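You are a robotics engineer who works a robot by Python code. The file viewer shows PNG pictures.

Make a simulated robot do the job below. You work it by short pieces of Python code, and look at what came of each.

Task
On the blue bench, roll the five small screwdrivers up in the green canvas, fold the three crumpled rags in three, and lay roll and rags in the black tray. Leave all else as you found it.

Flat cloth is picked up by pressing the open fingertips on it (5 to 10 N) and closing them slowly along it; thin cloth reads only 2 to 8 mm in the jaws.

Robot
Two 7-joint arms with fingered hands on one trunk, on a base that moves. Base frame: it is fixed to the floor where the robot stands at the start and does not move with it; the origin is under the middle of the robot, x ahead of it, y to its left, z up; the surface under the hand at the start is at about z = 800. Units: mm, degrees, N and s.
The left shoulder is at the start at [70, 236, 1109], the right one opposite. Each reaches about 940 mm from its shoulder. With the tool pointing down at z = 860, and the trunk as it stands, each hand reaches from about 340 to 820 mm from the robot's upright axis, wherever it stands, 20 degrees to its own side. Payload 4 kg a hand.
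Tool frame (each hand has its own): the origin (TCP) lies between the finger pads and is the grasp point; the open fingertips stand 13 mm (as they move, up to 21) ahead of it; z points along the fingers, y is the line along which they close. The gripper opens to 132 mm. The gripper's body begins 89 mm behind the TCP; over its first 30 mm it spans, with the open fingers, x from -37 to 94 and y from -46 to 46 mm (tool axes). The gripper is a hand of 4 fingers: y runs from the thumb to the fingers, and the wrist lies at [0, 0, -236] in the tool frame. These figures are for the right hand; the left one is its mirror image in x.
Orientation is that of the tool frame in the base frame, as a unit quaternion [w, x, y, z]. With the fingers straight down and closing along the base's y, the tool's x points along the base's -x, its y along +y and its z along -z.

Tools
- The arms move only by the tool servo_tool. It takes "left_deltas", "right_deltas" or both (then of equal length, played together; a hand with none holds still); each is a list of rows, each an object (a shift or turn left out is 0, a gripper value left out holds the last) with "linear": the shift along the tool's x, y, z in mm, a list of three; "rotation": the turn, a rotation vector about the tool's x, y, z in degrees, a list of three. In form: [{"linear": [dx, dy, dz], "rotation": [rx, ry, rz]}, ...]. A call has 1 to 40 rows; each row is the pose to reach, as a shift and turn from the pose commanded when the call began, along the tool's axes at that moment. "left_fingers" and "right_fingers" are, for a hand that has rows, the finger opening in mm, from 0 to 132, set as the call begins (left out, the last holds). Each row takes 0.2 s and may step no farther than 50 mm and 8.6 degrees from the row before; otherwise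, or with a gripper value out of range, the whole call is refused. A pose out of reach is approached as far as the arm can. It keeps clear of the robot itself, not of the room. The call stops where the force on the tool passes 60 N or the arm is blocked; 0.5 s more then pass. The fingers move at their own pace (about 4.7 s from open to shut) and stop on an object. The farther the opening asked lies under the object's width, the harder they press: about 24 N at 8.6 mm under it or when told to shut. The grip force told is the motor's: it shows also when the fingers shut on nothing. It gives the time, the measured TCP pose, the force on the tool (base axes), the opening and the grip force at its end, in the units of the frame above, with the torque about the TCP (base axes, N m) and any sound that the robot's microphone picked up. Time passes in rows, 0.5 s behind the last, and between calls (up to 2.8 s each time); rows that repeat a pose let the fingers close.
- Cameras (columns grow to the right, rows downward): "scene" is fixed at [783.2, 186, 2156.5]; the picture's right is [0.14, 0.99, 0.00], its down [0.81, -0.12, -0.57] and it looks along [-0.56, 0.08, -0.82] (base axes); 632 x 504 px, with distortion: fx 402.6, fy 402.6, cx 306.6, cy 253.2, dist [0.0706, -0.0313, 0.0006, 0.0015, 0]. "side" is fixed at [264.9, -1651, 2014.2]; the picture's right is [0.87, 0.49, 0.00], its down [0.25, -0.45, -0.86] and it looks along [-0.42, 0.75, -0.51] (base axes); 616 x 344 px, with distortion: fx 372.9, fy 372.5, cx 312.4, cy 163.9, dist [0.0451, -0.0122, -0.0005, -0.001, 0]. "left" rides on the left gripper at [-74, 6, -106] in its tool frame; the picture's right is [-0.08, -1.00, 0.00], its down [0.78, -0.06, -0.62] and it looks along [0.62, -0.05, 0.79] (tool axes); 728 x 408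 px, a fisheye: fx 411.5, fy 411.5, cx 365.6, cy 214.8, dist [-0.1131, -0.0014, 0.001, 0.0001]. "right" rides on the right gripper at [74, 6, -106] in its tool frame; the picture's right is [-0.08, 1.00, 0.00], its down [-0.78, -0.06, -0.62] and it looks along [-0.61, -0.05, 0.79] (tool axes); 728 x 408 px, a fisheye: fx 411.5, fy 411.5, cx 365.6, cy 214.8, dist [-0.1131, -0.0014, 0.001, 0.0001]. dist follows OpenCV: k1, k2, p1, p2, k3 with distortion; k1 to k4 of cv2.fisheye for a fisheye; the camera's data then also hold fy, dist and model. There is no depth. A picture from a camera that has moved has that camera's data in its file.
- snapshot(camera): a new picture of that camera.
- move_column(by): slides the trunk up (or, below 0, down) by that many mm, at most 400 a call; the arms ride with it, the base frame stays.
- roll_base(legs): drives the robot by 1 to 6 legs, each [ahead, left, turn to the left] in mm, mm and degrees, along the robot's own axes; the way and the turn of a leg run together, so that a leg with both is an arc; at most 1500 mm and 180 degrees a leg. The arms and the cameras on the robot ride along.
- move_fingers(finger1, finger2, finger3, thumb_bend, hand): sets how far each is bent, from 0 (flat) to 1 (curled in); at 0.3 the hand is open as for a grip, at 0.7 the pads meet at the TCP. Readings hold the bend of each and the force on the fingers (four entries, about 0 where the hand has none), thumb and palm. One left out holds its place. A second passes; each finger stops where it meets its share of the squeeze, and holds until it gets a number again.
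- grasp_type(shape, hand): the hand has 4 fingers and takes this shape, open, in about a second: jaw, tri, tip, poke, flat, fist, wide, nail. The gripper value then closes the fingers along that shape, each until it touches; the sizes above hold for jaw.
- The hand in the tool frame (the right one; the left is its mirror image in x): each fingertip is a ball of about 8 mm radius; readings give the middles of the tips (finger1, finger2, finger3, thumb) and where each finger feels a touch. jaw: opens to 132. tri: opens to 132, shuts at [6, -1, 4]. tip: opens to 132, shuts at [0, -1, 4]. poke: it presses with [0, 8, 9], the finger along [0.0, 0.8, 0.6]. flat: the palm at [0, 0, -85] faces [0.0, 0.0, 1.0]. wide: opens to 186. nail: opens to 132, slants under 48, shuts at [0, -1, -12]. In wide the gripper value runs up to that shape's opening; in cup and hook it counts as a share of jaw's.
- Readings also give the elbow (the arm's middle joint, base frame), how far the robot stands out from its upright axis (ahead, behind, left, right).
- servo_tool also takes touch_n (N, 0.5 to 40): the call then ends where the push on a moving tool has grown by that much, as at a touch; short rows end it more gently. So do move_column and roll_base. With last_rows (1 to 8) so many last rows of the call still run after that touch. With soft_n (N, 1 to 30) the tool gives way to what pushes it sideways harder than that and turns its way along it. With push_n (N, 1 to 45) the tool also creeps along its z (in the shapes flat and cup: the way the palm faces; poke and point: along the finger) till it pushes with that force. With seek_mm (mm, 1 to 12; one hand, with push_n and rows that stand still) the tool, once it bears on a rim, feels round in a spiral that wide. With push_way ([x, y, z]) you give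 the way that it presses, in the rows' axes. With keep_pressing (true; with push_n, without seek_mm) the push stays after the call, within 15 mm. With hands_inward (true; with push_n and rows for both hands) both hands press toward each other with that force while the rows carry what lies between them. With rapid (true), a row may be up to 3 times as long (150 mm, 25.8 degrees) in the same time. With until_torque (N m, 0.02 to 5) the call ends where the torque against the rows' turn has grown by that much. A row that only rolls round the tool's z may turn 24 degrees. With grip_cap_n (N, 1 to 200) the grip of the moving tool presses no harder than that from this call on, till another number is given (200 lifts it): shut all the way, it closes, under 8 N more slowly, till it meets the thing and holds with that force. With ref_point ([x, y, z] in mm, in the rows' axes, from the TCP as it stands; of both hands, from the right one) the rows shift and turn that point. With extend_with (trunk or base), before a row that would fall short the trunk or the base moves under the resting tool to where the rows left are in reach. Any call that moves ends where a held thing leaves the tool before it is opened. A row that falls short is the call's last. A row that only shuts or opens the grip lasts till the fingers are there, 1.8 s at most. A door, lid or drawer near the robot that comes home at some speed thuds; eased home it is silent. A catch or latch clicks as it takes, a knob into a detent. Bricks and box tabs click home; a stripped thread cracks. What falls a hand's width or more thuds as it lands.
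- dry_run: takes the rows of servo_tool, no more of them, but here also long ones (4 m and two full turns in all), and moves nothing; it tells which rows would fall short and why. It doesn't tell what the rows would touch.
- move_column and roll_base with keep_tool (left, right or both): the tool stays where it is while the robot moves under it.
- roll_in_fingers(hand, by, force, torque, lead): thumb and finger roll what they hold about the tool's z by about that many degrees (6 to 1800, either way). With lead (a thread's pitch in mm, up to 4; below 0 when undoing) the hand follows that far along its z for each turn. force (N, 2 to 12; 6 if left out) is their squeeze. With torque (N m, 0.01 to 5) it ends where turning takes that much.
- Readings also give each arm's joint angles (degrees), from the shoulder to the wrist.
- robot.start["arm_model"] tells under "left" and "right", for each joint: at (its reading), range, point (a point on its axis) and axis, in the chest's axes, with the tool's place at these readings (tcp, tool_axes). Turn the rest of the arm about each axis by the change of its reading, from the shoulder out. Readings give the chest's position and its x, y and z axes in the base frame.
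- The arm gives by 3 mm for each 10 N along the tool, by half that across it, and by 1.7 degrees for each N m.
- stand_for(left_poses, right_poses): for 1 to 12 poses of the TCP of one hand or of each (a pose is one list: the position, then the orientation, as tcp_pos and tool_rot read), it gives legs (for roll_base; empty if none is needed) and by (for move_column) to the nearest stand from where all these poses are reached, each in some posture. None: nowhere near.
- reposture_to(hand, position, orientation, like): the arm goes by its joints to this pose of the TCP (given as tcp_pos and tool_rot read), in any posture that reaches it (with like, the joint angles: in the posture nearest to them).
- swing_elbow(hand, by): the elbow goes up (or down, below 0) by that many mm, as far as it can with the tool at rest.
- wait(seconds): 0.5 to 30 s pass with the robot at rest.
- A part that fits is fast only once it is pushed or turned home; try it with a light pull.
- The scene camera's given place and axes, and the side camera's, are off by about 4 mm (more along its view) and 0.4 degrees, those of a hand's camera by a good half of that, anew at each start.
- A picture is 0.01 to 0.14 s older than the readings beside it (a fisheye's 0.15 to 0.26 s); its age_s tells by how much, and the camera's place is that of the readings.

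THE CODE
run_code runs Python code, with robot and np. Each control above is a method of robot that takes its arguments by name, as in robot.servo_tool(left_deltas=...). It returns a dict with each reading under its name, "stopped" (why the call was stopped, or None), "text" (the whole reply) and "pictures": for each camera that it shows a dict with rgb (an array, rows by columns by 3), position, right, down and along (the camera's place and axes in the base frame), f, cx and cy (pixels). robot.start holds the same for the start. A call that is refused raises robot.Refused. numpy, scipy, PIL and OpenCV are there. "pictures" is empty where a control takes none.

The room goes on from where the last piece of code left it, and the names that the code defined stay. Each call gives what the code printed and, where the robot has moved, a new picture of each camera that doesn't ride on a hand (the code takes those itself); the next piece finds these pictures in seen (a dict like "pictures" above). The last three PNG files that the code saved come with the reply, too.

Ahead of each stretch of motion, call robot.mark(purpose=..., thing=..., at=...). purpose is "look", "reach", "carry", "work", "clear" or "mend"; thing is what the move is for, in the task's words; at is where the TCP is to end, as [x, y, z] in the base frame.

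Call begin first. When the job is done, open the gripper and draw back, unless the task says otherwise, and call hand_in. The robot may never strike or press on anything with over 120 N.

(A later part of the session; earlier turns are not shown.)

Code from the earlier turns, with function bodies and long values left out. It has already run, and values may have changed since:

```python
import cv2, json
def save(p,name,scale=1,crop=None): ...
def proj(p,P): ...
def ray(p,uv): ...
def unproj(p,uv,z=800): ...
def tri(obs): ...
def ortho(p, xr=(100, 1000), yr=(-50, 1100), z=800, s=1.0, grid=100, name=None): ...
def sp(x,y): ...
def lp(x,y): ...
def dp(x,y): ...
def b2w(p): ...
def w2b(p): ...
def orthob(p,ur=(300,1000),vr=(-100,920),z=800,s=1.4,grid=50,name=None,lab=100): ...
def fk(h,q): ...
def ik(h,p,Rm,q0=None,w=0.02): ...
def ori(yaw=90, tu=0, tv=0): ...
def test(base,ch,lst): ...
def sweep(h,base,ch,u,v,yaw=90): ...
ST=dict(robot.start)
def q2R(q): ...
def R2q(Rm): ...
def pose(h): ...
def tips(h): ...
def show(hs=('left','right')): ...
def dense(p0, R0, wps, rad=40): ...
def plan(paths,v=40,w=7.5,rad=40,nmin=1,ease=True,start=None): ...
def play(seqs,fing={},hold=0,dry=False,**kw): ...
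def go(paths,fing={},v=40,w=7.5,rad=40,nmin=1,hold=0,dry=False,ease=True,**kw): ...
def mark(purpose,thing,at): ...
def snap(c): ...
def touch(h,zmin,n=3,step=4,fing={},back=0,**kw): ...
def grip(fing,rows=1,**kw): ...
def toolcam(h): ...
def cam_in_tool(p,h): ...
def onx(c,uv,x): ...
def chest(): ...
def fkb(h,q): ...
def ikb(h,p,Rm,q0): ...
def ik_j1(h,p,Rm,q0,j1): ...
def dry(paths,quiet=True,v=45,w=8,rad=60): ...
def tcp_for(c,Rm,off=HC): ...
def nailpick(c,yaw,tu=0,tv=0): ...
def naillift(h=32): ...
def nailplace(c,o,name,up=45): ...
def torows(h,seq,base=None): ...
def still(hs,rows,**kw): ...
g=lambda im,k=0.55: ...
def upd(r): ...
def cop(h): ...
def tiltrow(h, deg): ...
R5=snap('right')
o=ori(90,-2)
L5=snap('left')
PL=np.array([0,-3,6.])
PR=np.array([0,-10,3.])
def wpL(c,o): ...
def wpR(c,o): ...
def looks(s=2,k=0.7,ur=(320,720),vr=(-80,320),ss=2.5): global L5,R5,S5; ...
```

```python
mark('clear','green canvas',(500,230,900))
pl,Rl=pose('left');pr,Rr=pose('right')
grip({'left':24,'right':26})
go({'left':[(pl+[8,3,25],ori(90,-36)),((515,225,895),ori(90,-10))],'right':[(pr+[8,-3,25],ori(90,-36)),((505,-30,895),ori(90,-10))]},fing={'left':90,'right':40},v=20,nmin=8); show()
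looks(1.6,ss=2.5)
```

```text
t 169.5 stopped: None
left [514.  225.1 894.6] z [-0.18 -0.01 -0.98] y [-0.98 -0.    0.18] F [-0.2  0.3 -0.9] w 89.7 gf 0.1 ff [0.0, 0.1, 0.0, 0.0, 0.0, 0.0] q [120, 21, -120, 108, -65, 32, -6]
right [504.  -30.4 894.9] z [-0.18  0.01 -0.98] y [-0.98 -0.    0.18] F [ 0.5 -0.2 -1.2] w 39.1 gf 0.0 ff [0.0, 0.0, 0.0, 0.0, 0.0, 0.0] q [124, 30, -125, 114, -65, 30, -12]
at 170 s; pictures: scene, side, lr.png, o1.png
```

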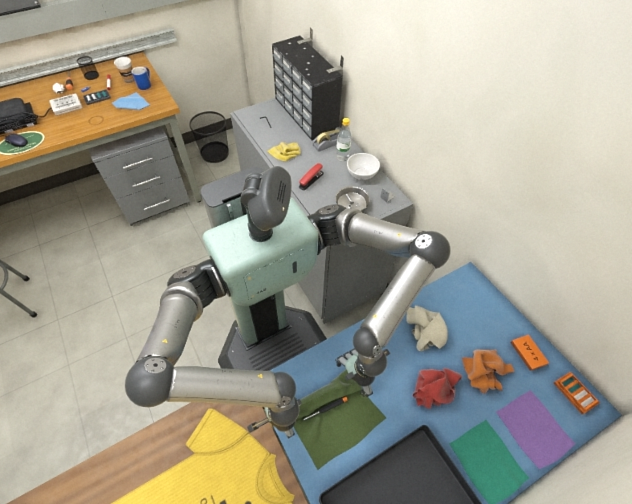

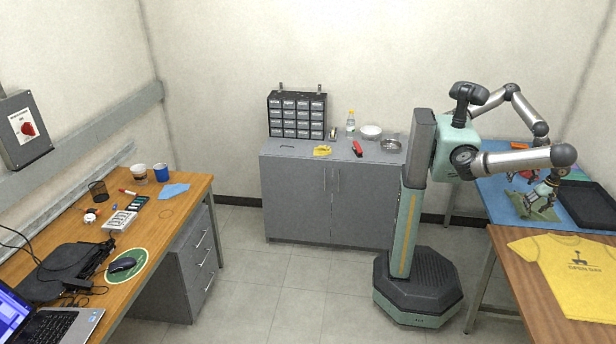

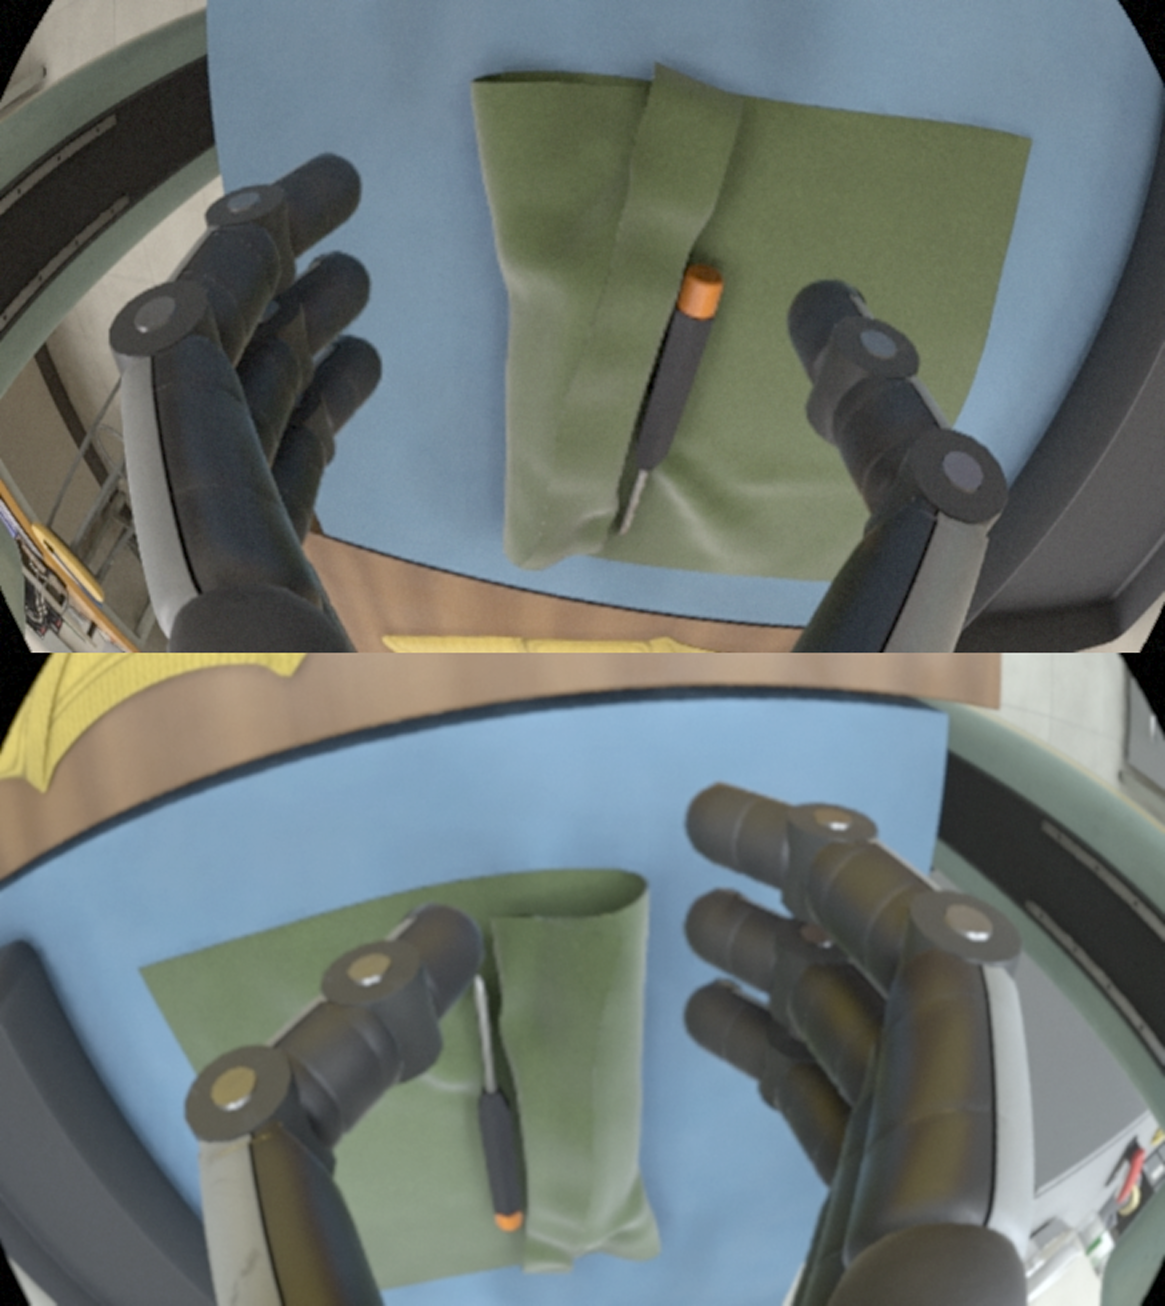

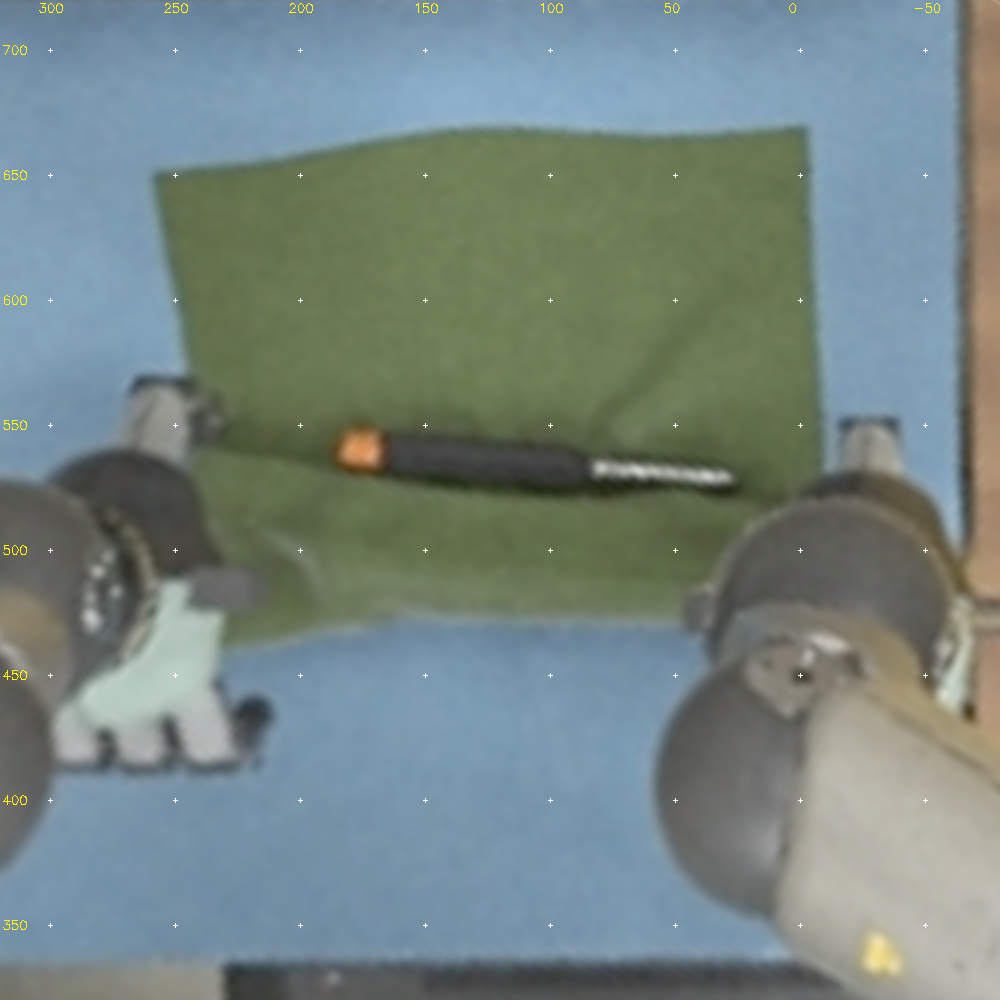

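```python
def enh(im,k=0.6):
    lab=cv2.cvtColor(im,cv2.COLOR_RGB2LAB); lab[...,0]=cv2.createCLAHE(3.0,(4,4)).apply(lab[...,0]); return cv2.cvtColor(lab,cv2.COLOR_LAB2RGB)
def eo(p,**kw): return orthob(dict(p,rgb=enh(p['rgb'])),**kw)
a=eo(L5,ur=(440,600),vr=(-30,280),z=816,s=4,grid=10*2); b=eo(R5,ur=(440,600),vr=(-30,280),z=816,s=4,grid=20); save(np.vstack([a,b]),'o2.png')
save(enh(R5['rgb']),'r.png',5,(240,110,460,408))
```

```text
at 170 s; pictures: o2.png, r.png
```

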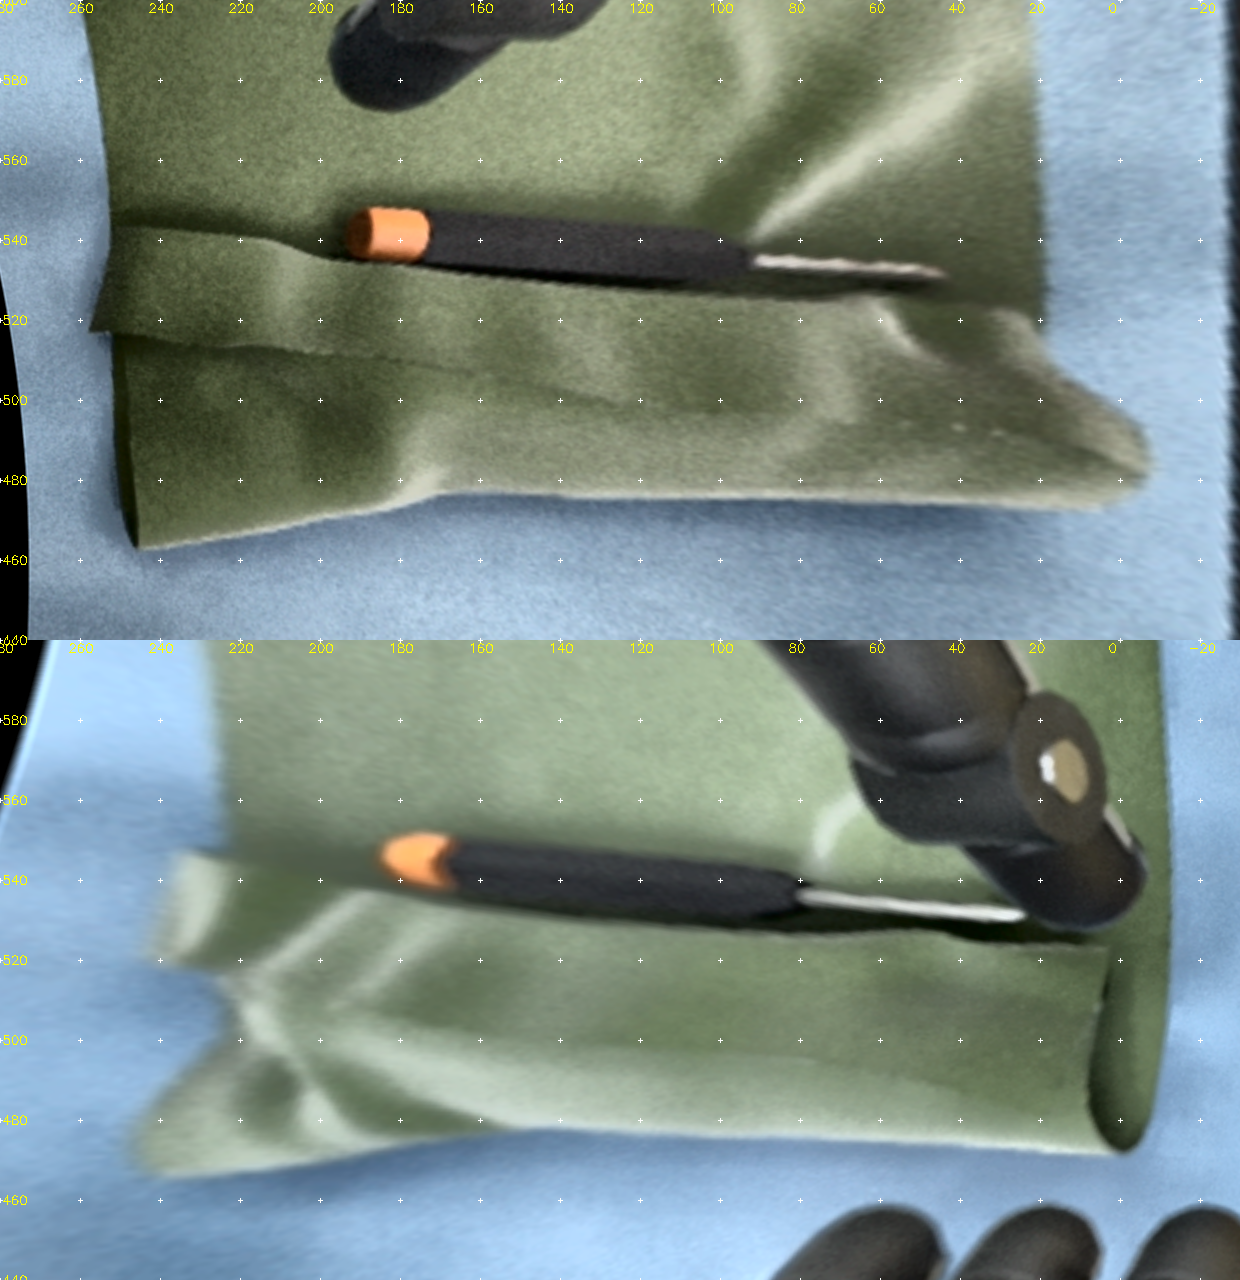

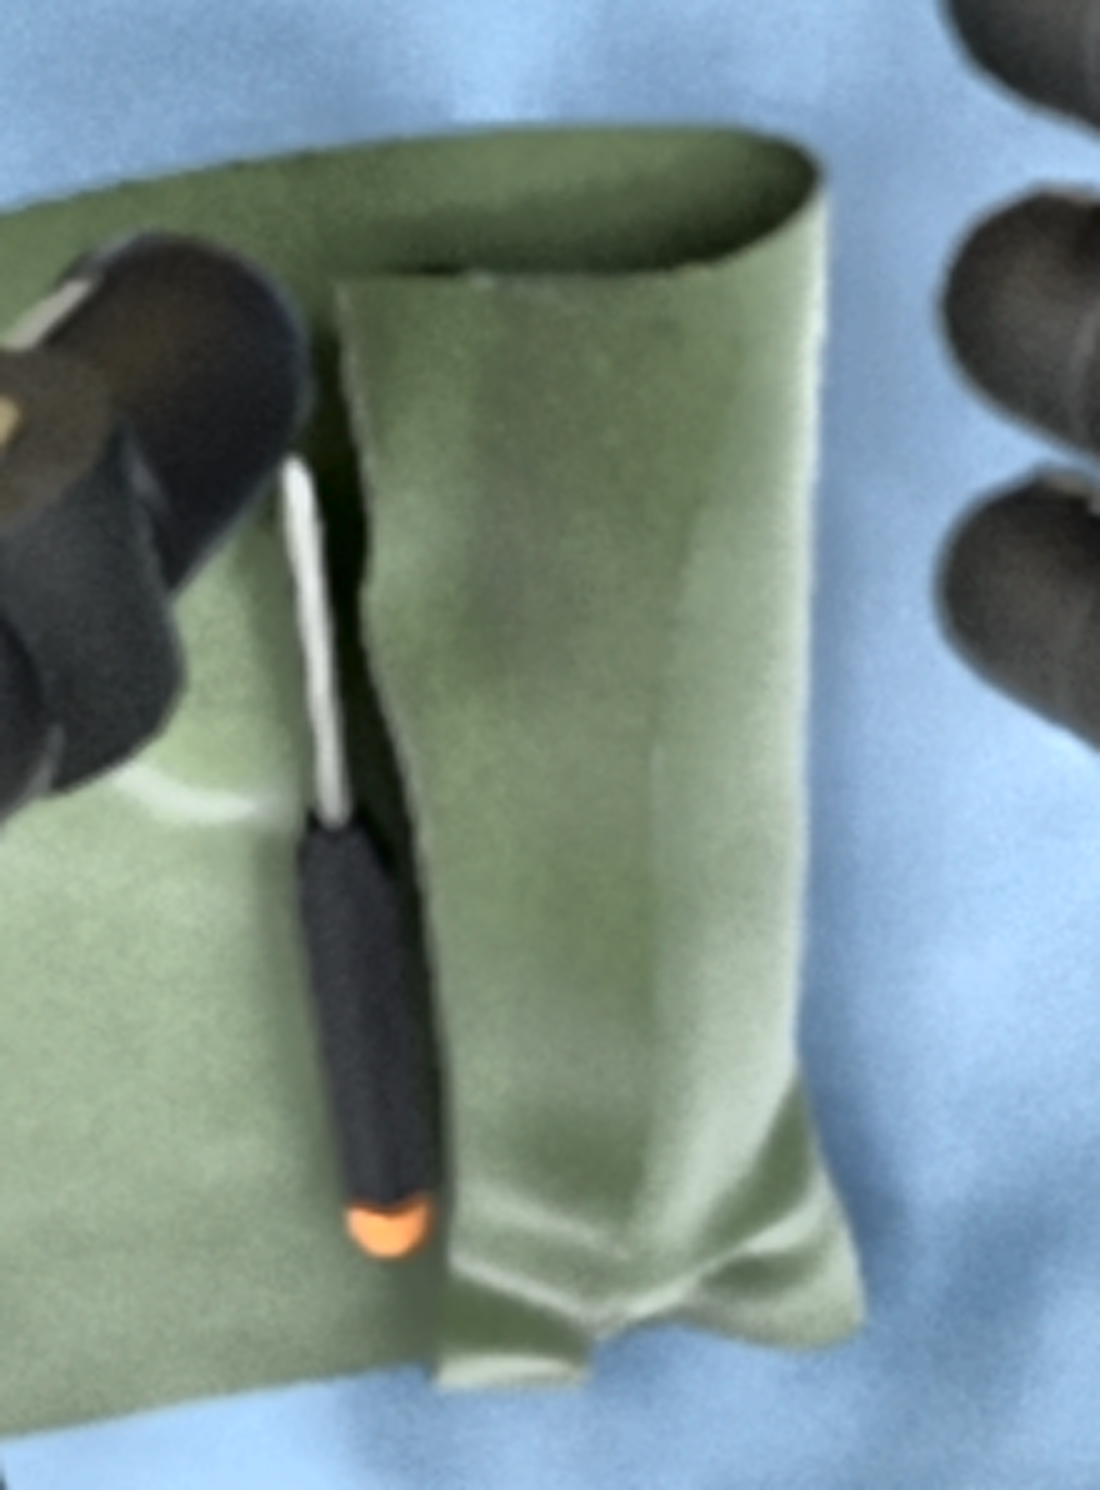

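```python
mark('work','green canvas',(494,125,830))
o=ori(88,-5)
go({'left':[((498,135,865),o),((494.5,125,838),o)]},fing={'left':6},nmin=15,grip_cap_n=200); show('left'); print(ST['left_fingertips'])
touch('left',822,n=2.5,step=2); show('left'); print(cop('left'),tips('left').round(1))
looks(1.6,ss=1.5)
```

```text
t 172.9 stopped: None
left [494.3 124.9 837.6] z [-0.09  0.01 -1.  ] y [-1.    0.04  0.09] F [ 0.   0.3 -0.1] w 6.1 gf 0.0 ff [0.1, 0.0, 0.0, 0.0, 0.1, 0.1] q [113, 7, -117, 105, -61, 21, 5]
[[-23.2, 11.5, 4.7], [0.8, 11.2, 5.1], [23.0, 11.3, 5.4], [-0.7, -11.4, 3.0]]
STOP: stopped in row 3 (left hand): the force on the tool changed by as much as was asked; the commanded pose now lies on the row's line, as far along as the tool got
t 174.1 stopped: stopped in row 3 (left hand): the force on the tool changed by as much as was asked; the commanded pose now lies on the row's line, as far along as the tool got
left [494.7 124.5 835.4] z [-0.09  0.01 -1.  ] y [-1.    0.04  0.09] F [-0.4  0.1 -0.1] w 6.1 gf 0.0 ff [0.0, 0.0, 0.1, 0.0, 0.0, 0.0] q [112, 7, -117, 105, -61, 20, 5]
(array([-0.4,  0.1, -0.1]), array([-0.022, -0.056,  0.   ]), array([ 559., -217.])) [[483.7 148.1 831.8]
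 [483.1 124.2 831.3]
 [482.2 102.  830.9]
 [505.8 124.8 831.4]]
at 174 s; pictures: scene, side, lr.png, o1.png
```

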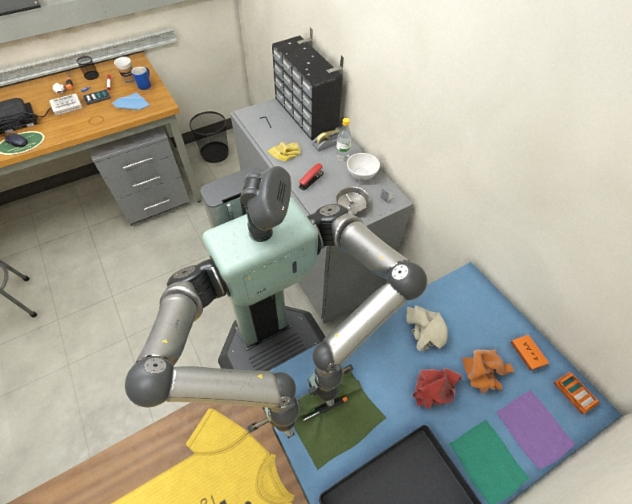

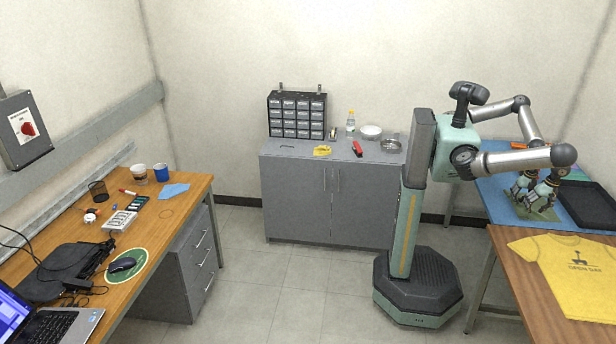

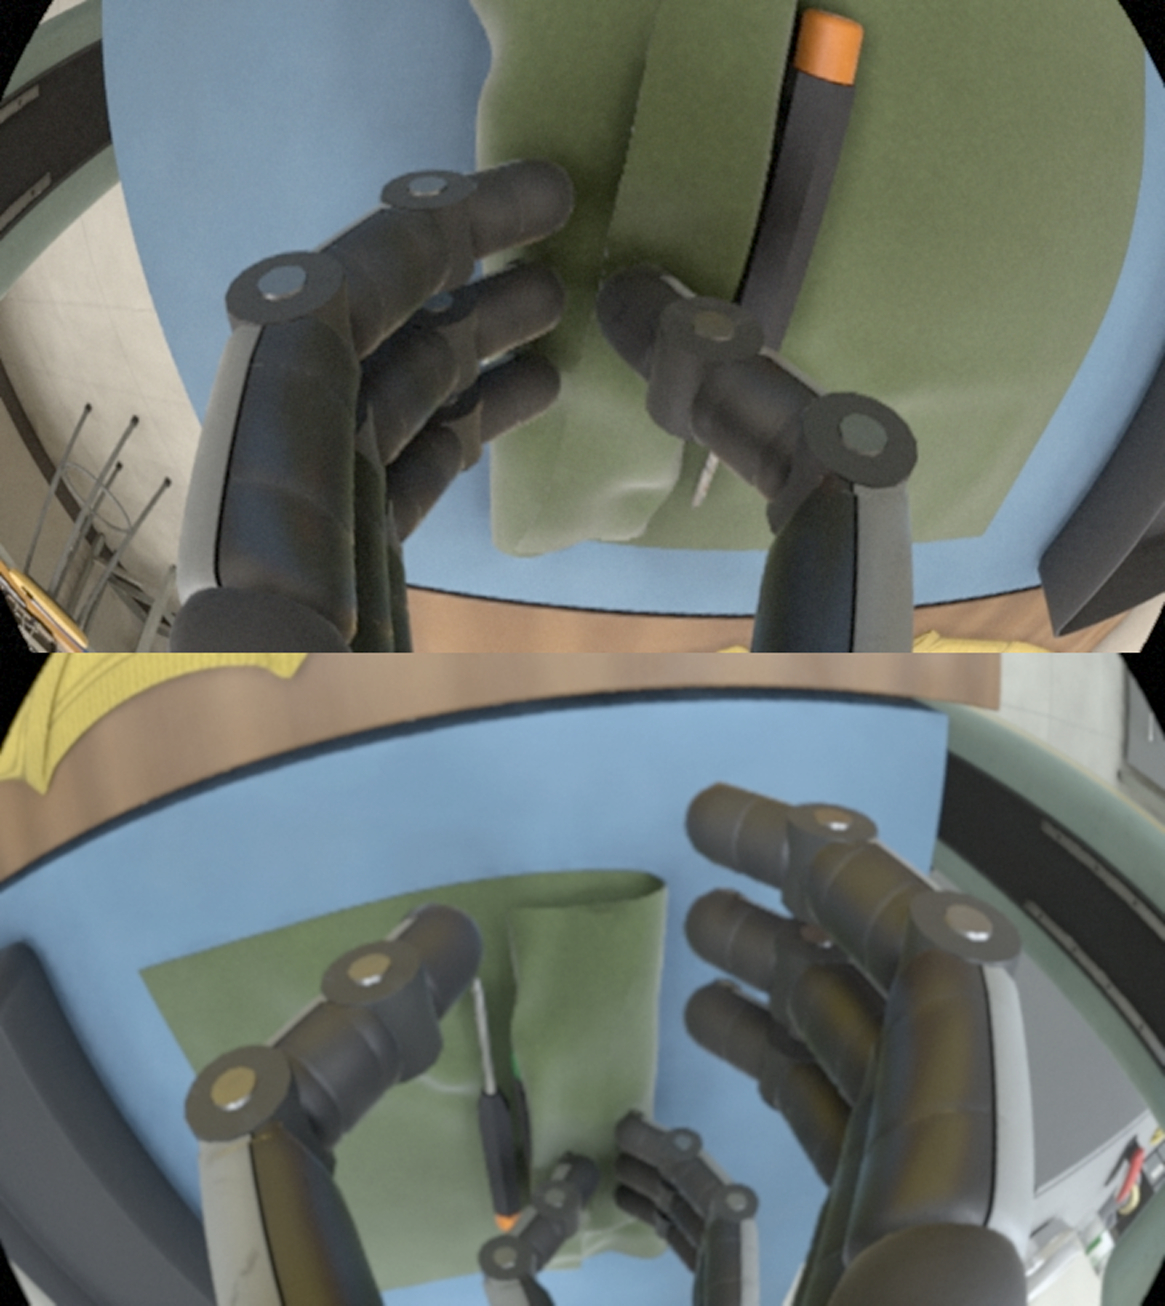

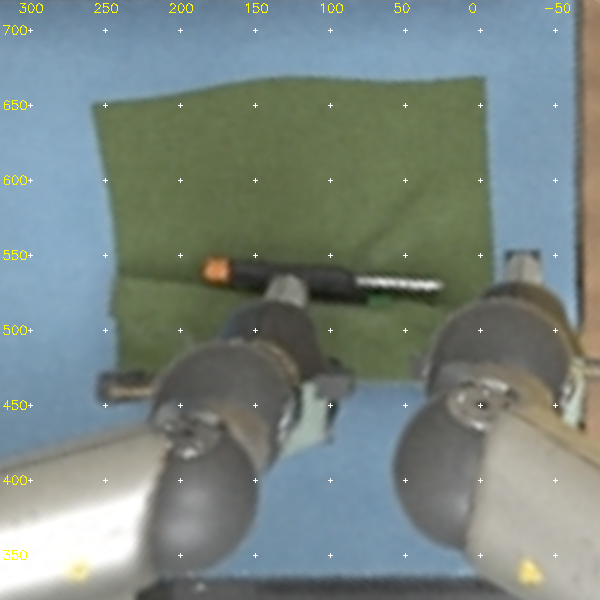

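```python
p,Rm=pose('left')
go({'left':[(p+[-2,0,-1.5],Rm)]},v=3)
touch('left',824,n=3,step=1.5); show('left'); print(cop('left'),tips('left').round(1))
looks(1.6,ss=1.5)
```

```text
STOP: stopped in row 5 (left hand): the force on the tool changed by as much as was asked; the commanded pose now lies on the row's line, as far along as the tool got
t 176.0 stopped: stopped in row 5 (left hand): the force on the tool changed by as much as was asked; the commanded pose now lies on the row's line, as far along as the tool got
left [493.1 124.8 831.4] z [-0.09  0.01 -1.  ] y [-1.    0.04  0.09] F [ 0.3 -0.1  0.6] w 6.5 gf 0.0 ff [0.0, 0.0, 0.1, 0.1, 0.1, 0.0] q [112, 7, -117, 105, -61, 20, 5]
(array([ 0.3, -0.1,  0.6]), array([ 0.024, -0.02 ,  0.   ]), array([34., 41.])) [[482.1 148.4 827.8]
 [481.5 124.5 827.3]
 [480.6 102.3 826.9]
 [505.9 123.9 827. ]]
at 176 s; pictures: scene, side, lr.png, o1.png
```

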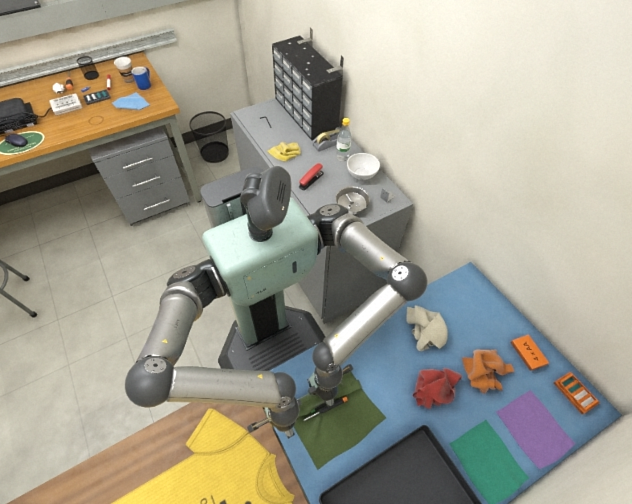

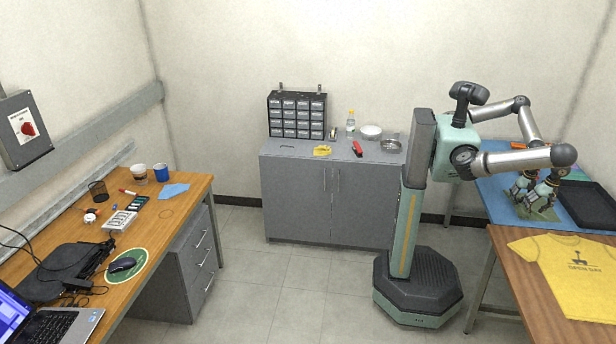

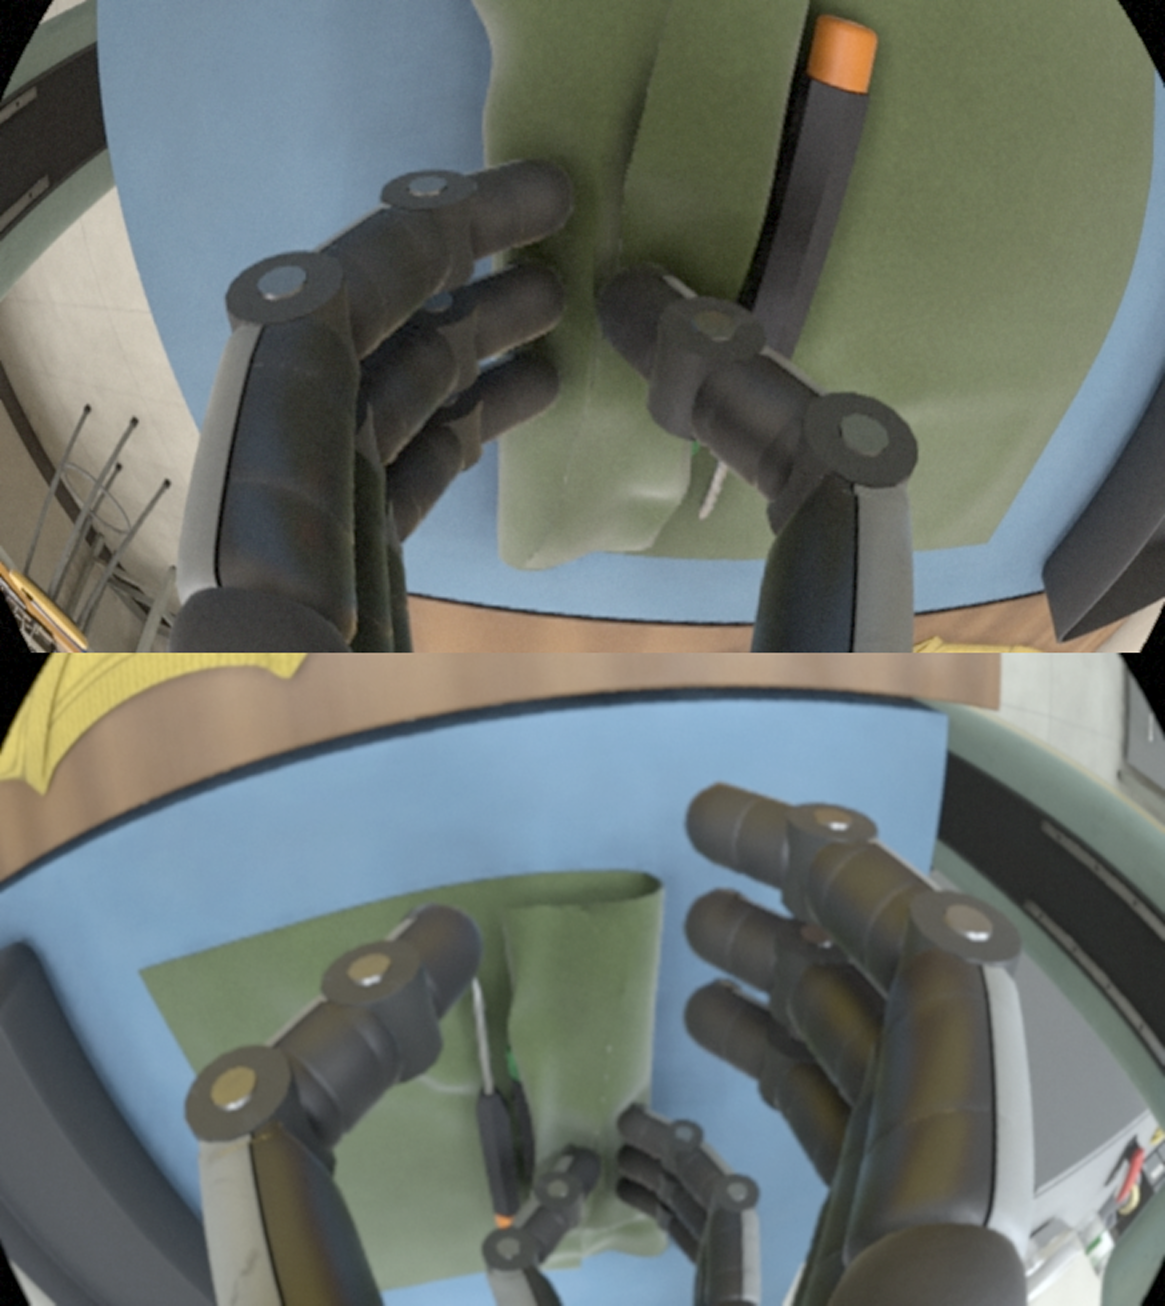

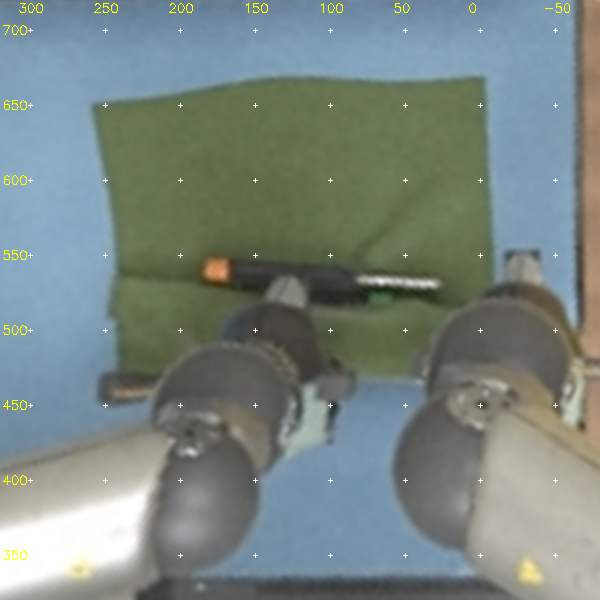

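```python
mark('work','green canvas',(519,125,826))
seq=[]
for i in range(0,11):
    w=6+5.3*i; spn=18+w; ut=481.5+spn
    zt=np.interp(ut,[500,538,548,558],[825.0,824.0,821,815]); zf=825.8
    t=-np.degrees(np.arctan2(zf-zt+1.5,spn)); o=ori(88,t)
    seq.append((tcp_for((481.5,124.5,zf),o,np.array([0,8+w/2,5.])),o))
play({'left':seq[:1]*2}); show('left'); print(cop('left'))
play({'left':seq[1:]},fing={'left':59}); show('left'); print(cop('left'),tips('left').round(1))
looks(1.6,ss=1.5)
```

```text
t 177.0 stopped: None
left [493.  124.5 831.4] z [-0.1  -0.   -0.99] y [-0.99  0.03  0.1 ] F [1.3 0.8 3.8] w 5.7 gf 0.0 ff [0.0, 0.0, 0.0, 0.0, 0.0, 0.0] q [112, 7, -117, 105, -60, 20, 5]
(array([1.3, 0.8, 3.8]), array([ 0.015, -0.017,  0.   ]), array([4., 4.]))
t 179.5 stopped: None
left [518.4 123.  823.1] z [-0.16  0.   -0.99] y [-0.99  0.03  0.16] F [-0.2 -0.5  0.4] w 58.5 gf 0.0 ff [0.0, 0.0, 0.1, 0.1, 0.1, 0.0] q [110, 5, -119, 96, -61, 26, -2]
(array([-0.2, -0.5,  0.4]), array([ 0.076,  0.003, -0.02 ]), array([ -7., 190.])) [[481.1 147.1 823.5]
 [480.5 124.1 823.7]
 [480.8 101.2 823.4]
 [556.  122.5 812.9]]
at 180 s; pictures: scene, side, lr.png, o1.png
```

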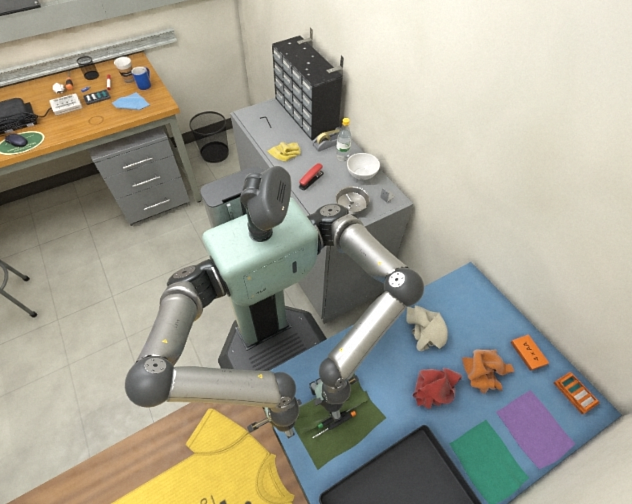

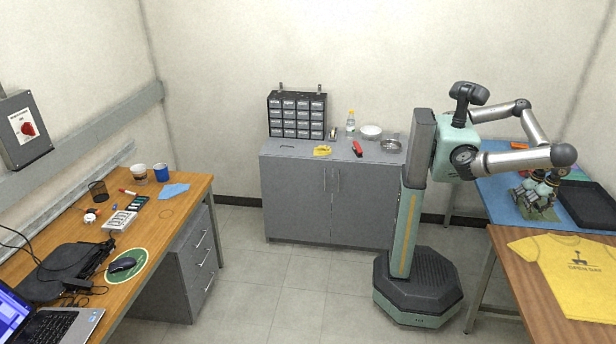

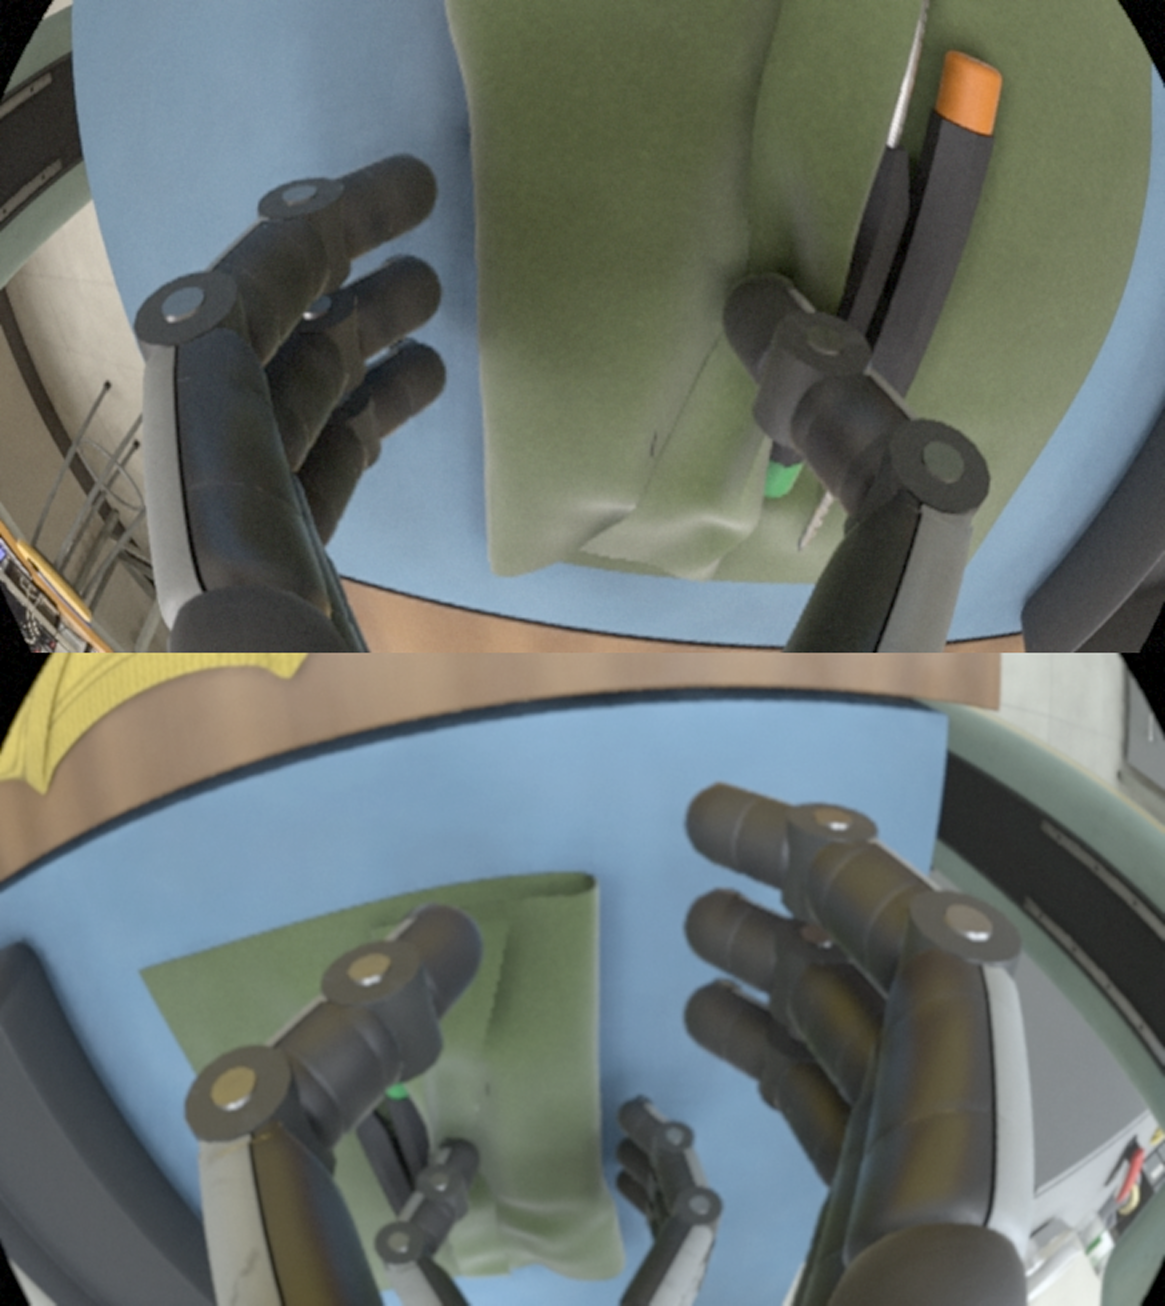

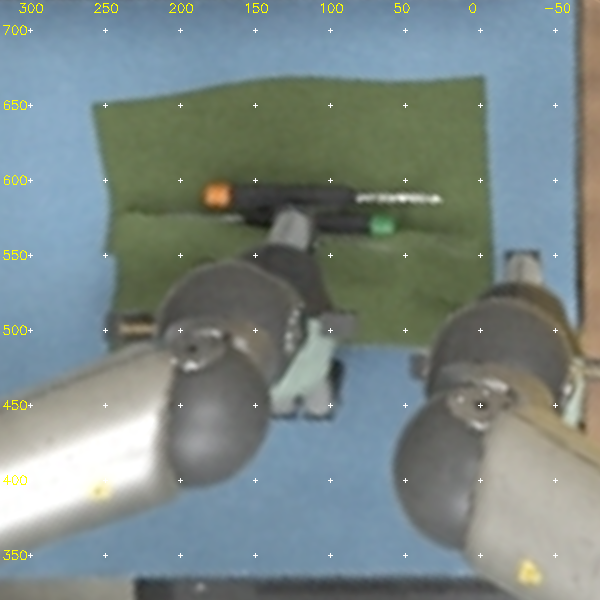

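```python
mark('mend','green canvas',(585,124,840))
o=ori(90,8); FT=np.array([0,74,5.])
p,Rm=pose('left')
go({'left':[(p+[0,0,22],ori(89,-6)),(tcp_for((515,125,848),o,FT),o),(tcp_for((520,125,834),o,FT),o)]},fing={'left':132},nmin=13); show('left'); print(tips('left').round(1))
looks(1.6,ss=1.5)
a=eo(L5,ur=(440,620),vr=(-30,280),z=812,s=4,grid=20); save(a,'o2.png')
```

```text
t 182.9 stopped: None
left [593.  125.  849.3] z [ 0.13 -0.   -0.99] y [-0.99  0.01 -0.13] F [-0.3 -0.2  0.3] w 131.9 gf 0.2 ff [0.0, 0.0, 0.0, 0.1, 0.0, 0.0] q [114, 5, -120, 96, -60, 13, 0]
[[520.4 148.6 833.8]
 [519.4 126.2 833.5]
 [520.3 102.7 834.5]
 [668.3 125.2 856.5]]
at 183 s; pictures: scene, side, lr.png, o1.png, o2.png
```

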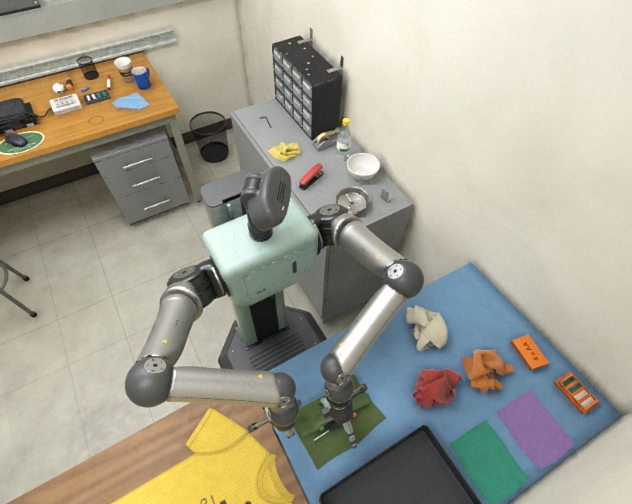

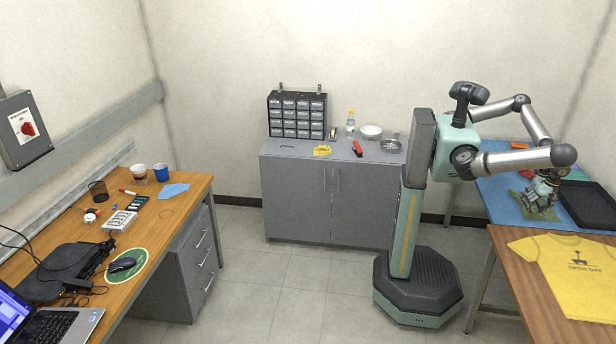

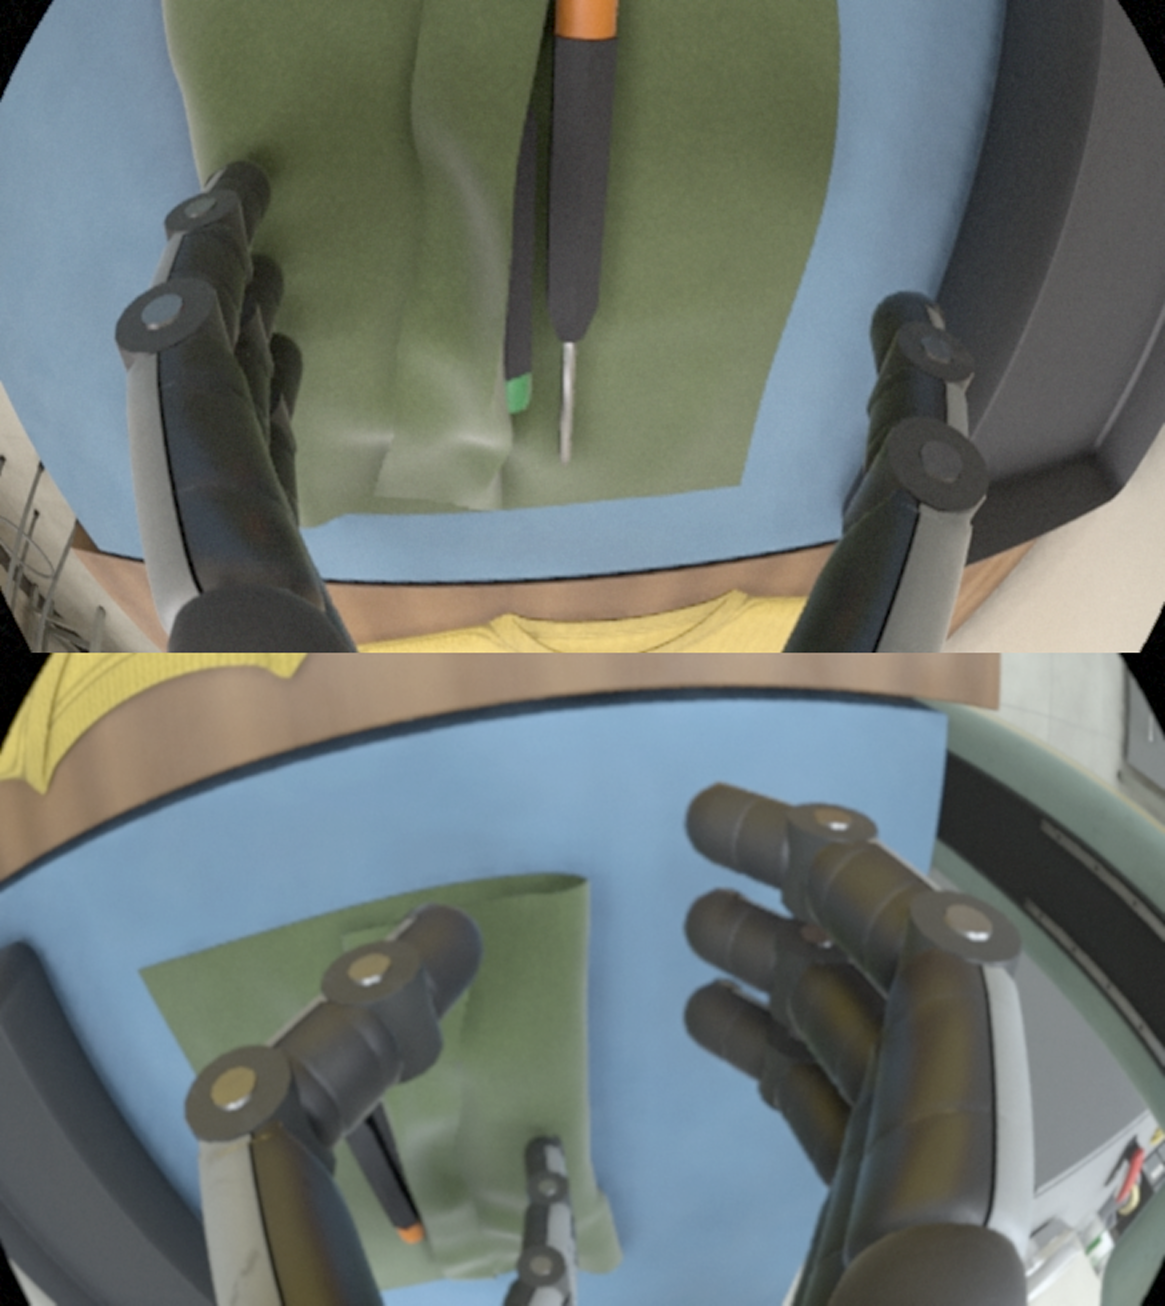

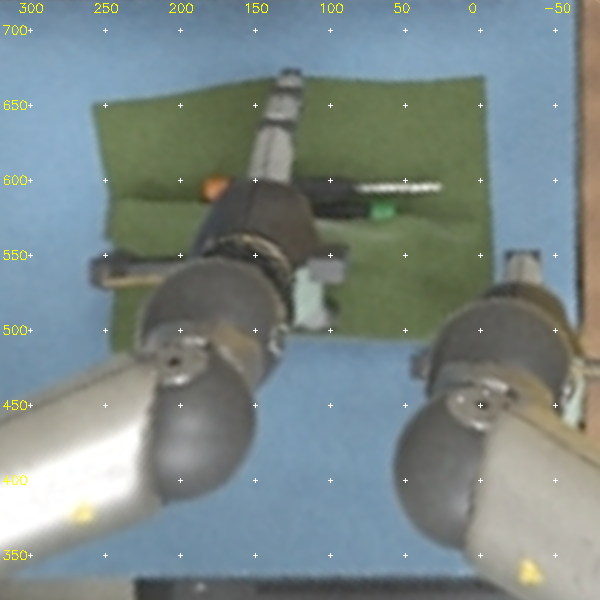

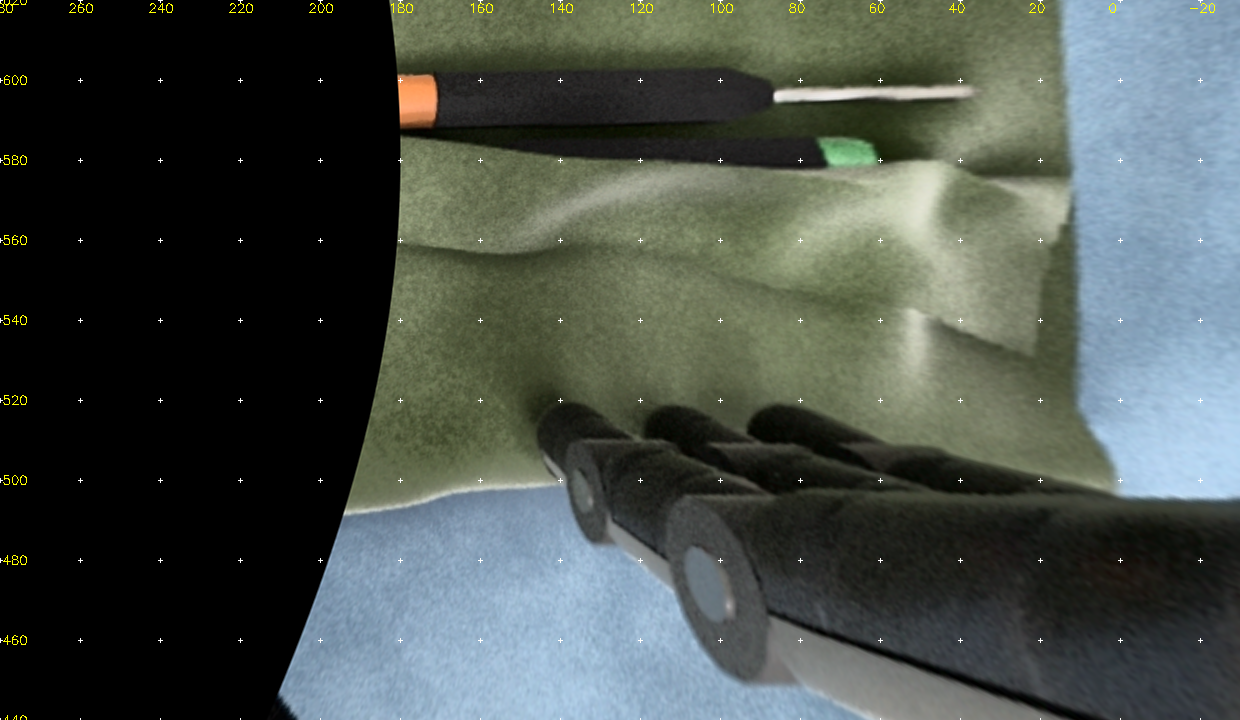

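```python
touch('left',832,n=2,step=2); show('left'); print(tips('left').round(1))
p,Rm=pose('left')
go({'left':[(p+[-3,0,-1],Rm),(p+[-30,0,-1],Rm)]},v=6,rad=2); show('left'); print(cop('left'),tips('left').round(1))
looks(1.6,ss=1.5)
a=eo(L5,ur=(440,620),vr=(-30,280),z=812,s=4,grid=20); save(a,'o2.png')
```

```text
STOP: stopped in row 8 (left hand): the force on the tool changed by as much as was asked; the commanded pose now lies on the row's line, as far along as the tool got
t 184.9 stopped: stopped in row 8 (left hand): the force on the tool changed by as much as was asked; the commanded pose now lies on the row's line, as far along as the tool got
left [592.6 124.9 838.4] z [ 0.13 -0.   -0.99] y [-0.99  0.01 -0.13] F [ 0.4 -0.1  0.4] w 131.5 gf 0.0 ff [0.0, 0.1, 0.1, 0.0, 0.0, 0.1] q [113, 5, -121, 96, -59, 12, 0]
[[519.9 148.5 823.2]
 [520.3 126.4 823.9]
 [519.8 102.6 823.8]
 [667.8 125.1 845.4]]
t 186.6 stopped: None
left [562.8 124.9 837.6] z [ 0.13  0.   -0.99] y [-0.99  0.01 -0.13] F [ 0.5 -0.4 -0.2] w 131.5 gf 0.0 ff [0.0, 0.1, 0.0, 0.1, 0.0, 0.0] q [114, 6, -119, 102, -60, 10, 4]
(array([ 0.5, -0.4, -0.2]), array([0.061, 0.073, 0.   ]), array([-731.,  605.])) [[490.  148.3 822.3]
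 [490.6 126.2 823. ]
 [490.1 102.4 822.8]
 [638.  125.3 844.7]]
at 187 s; pictures: scene, side, lr.png, o1.png, o2.png
```

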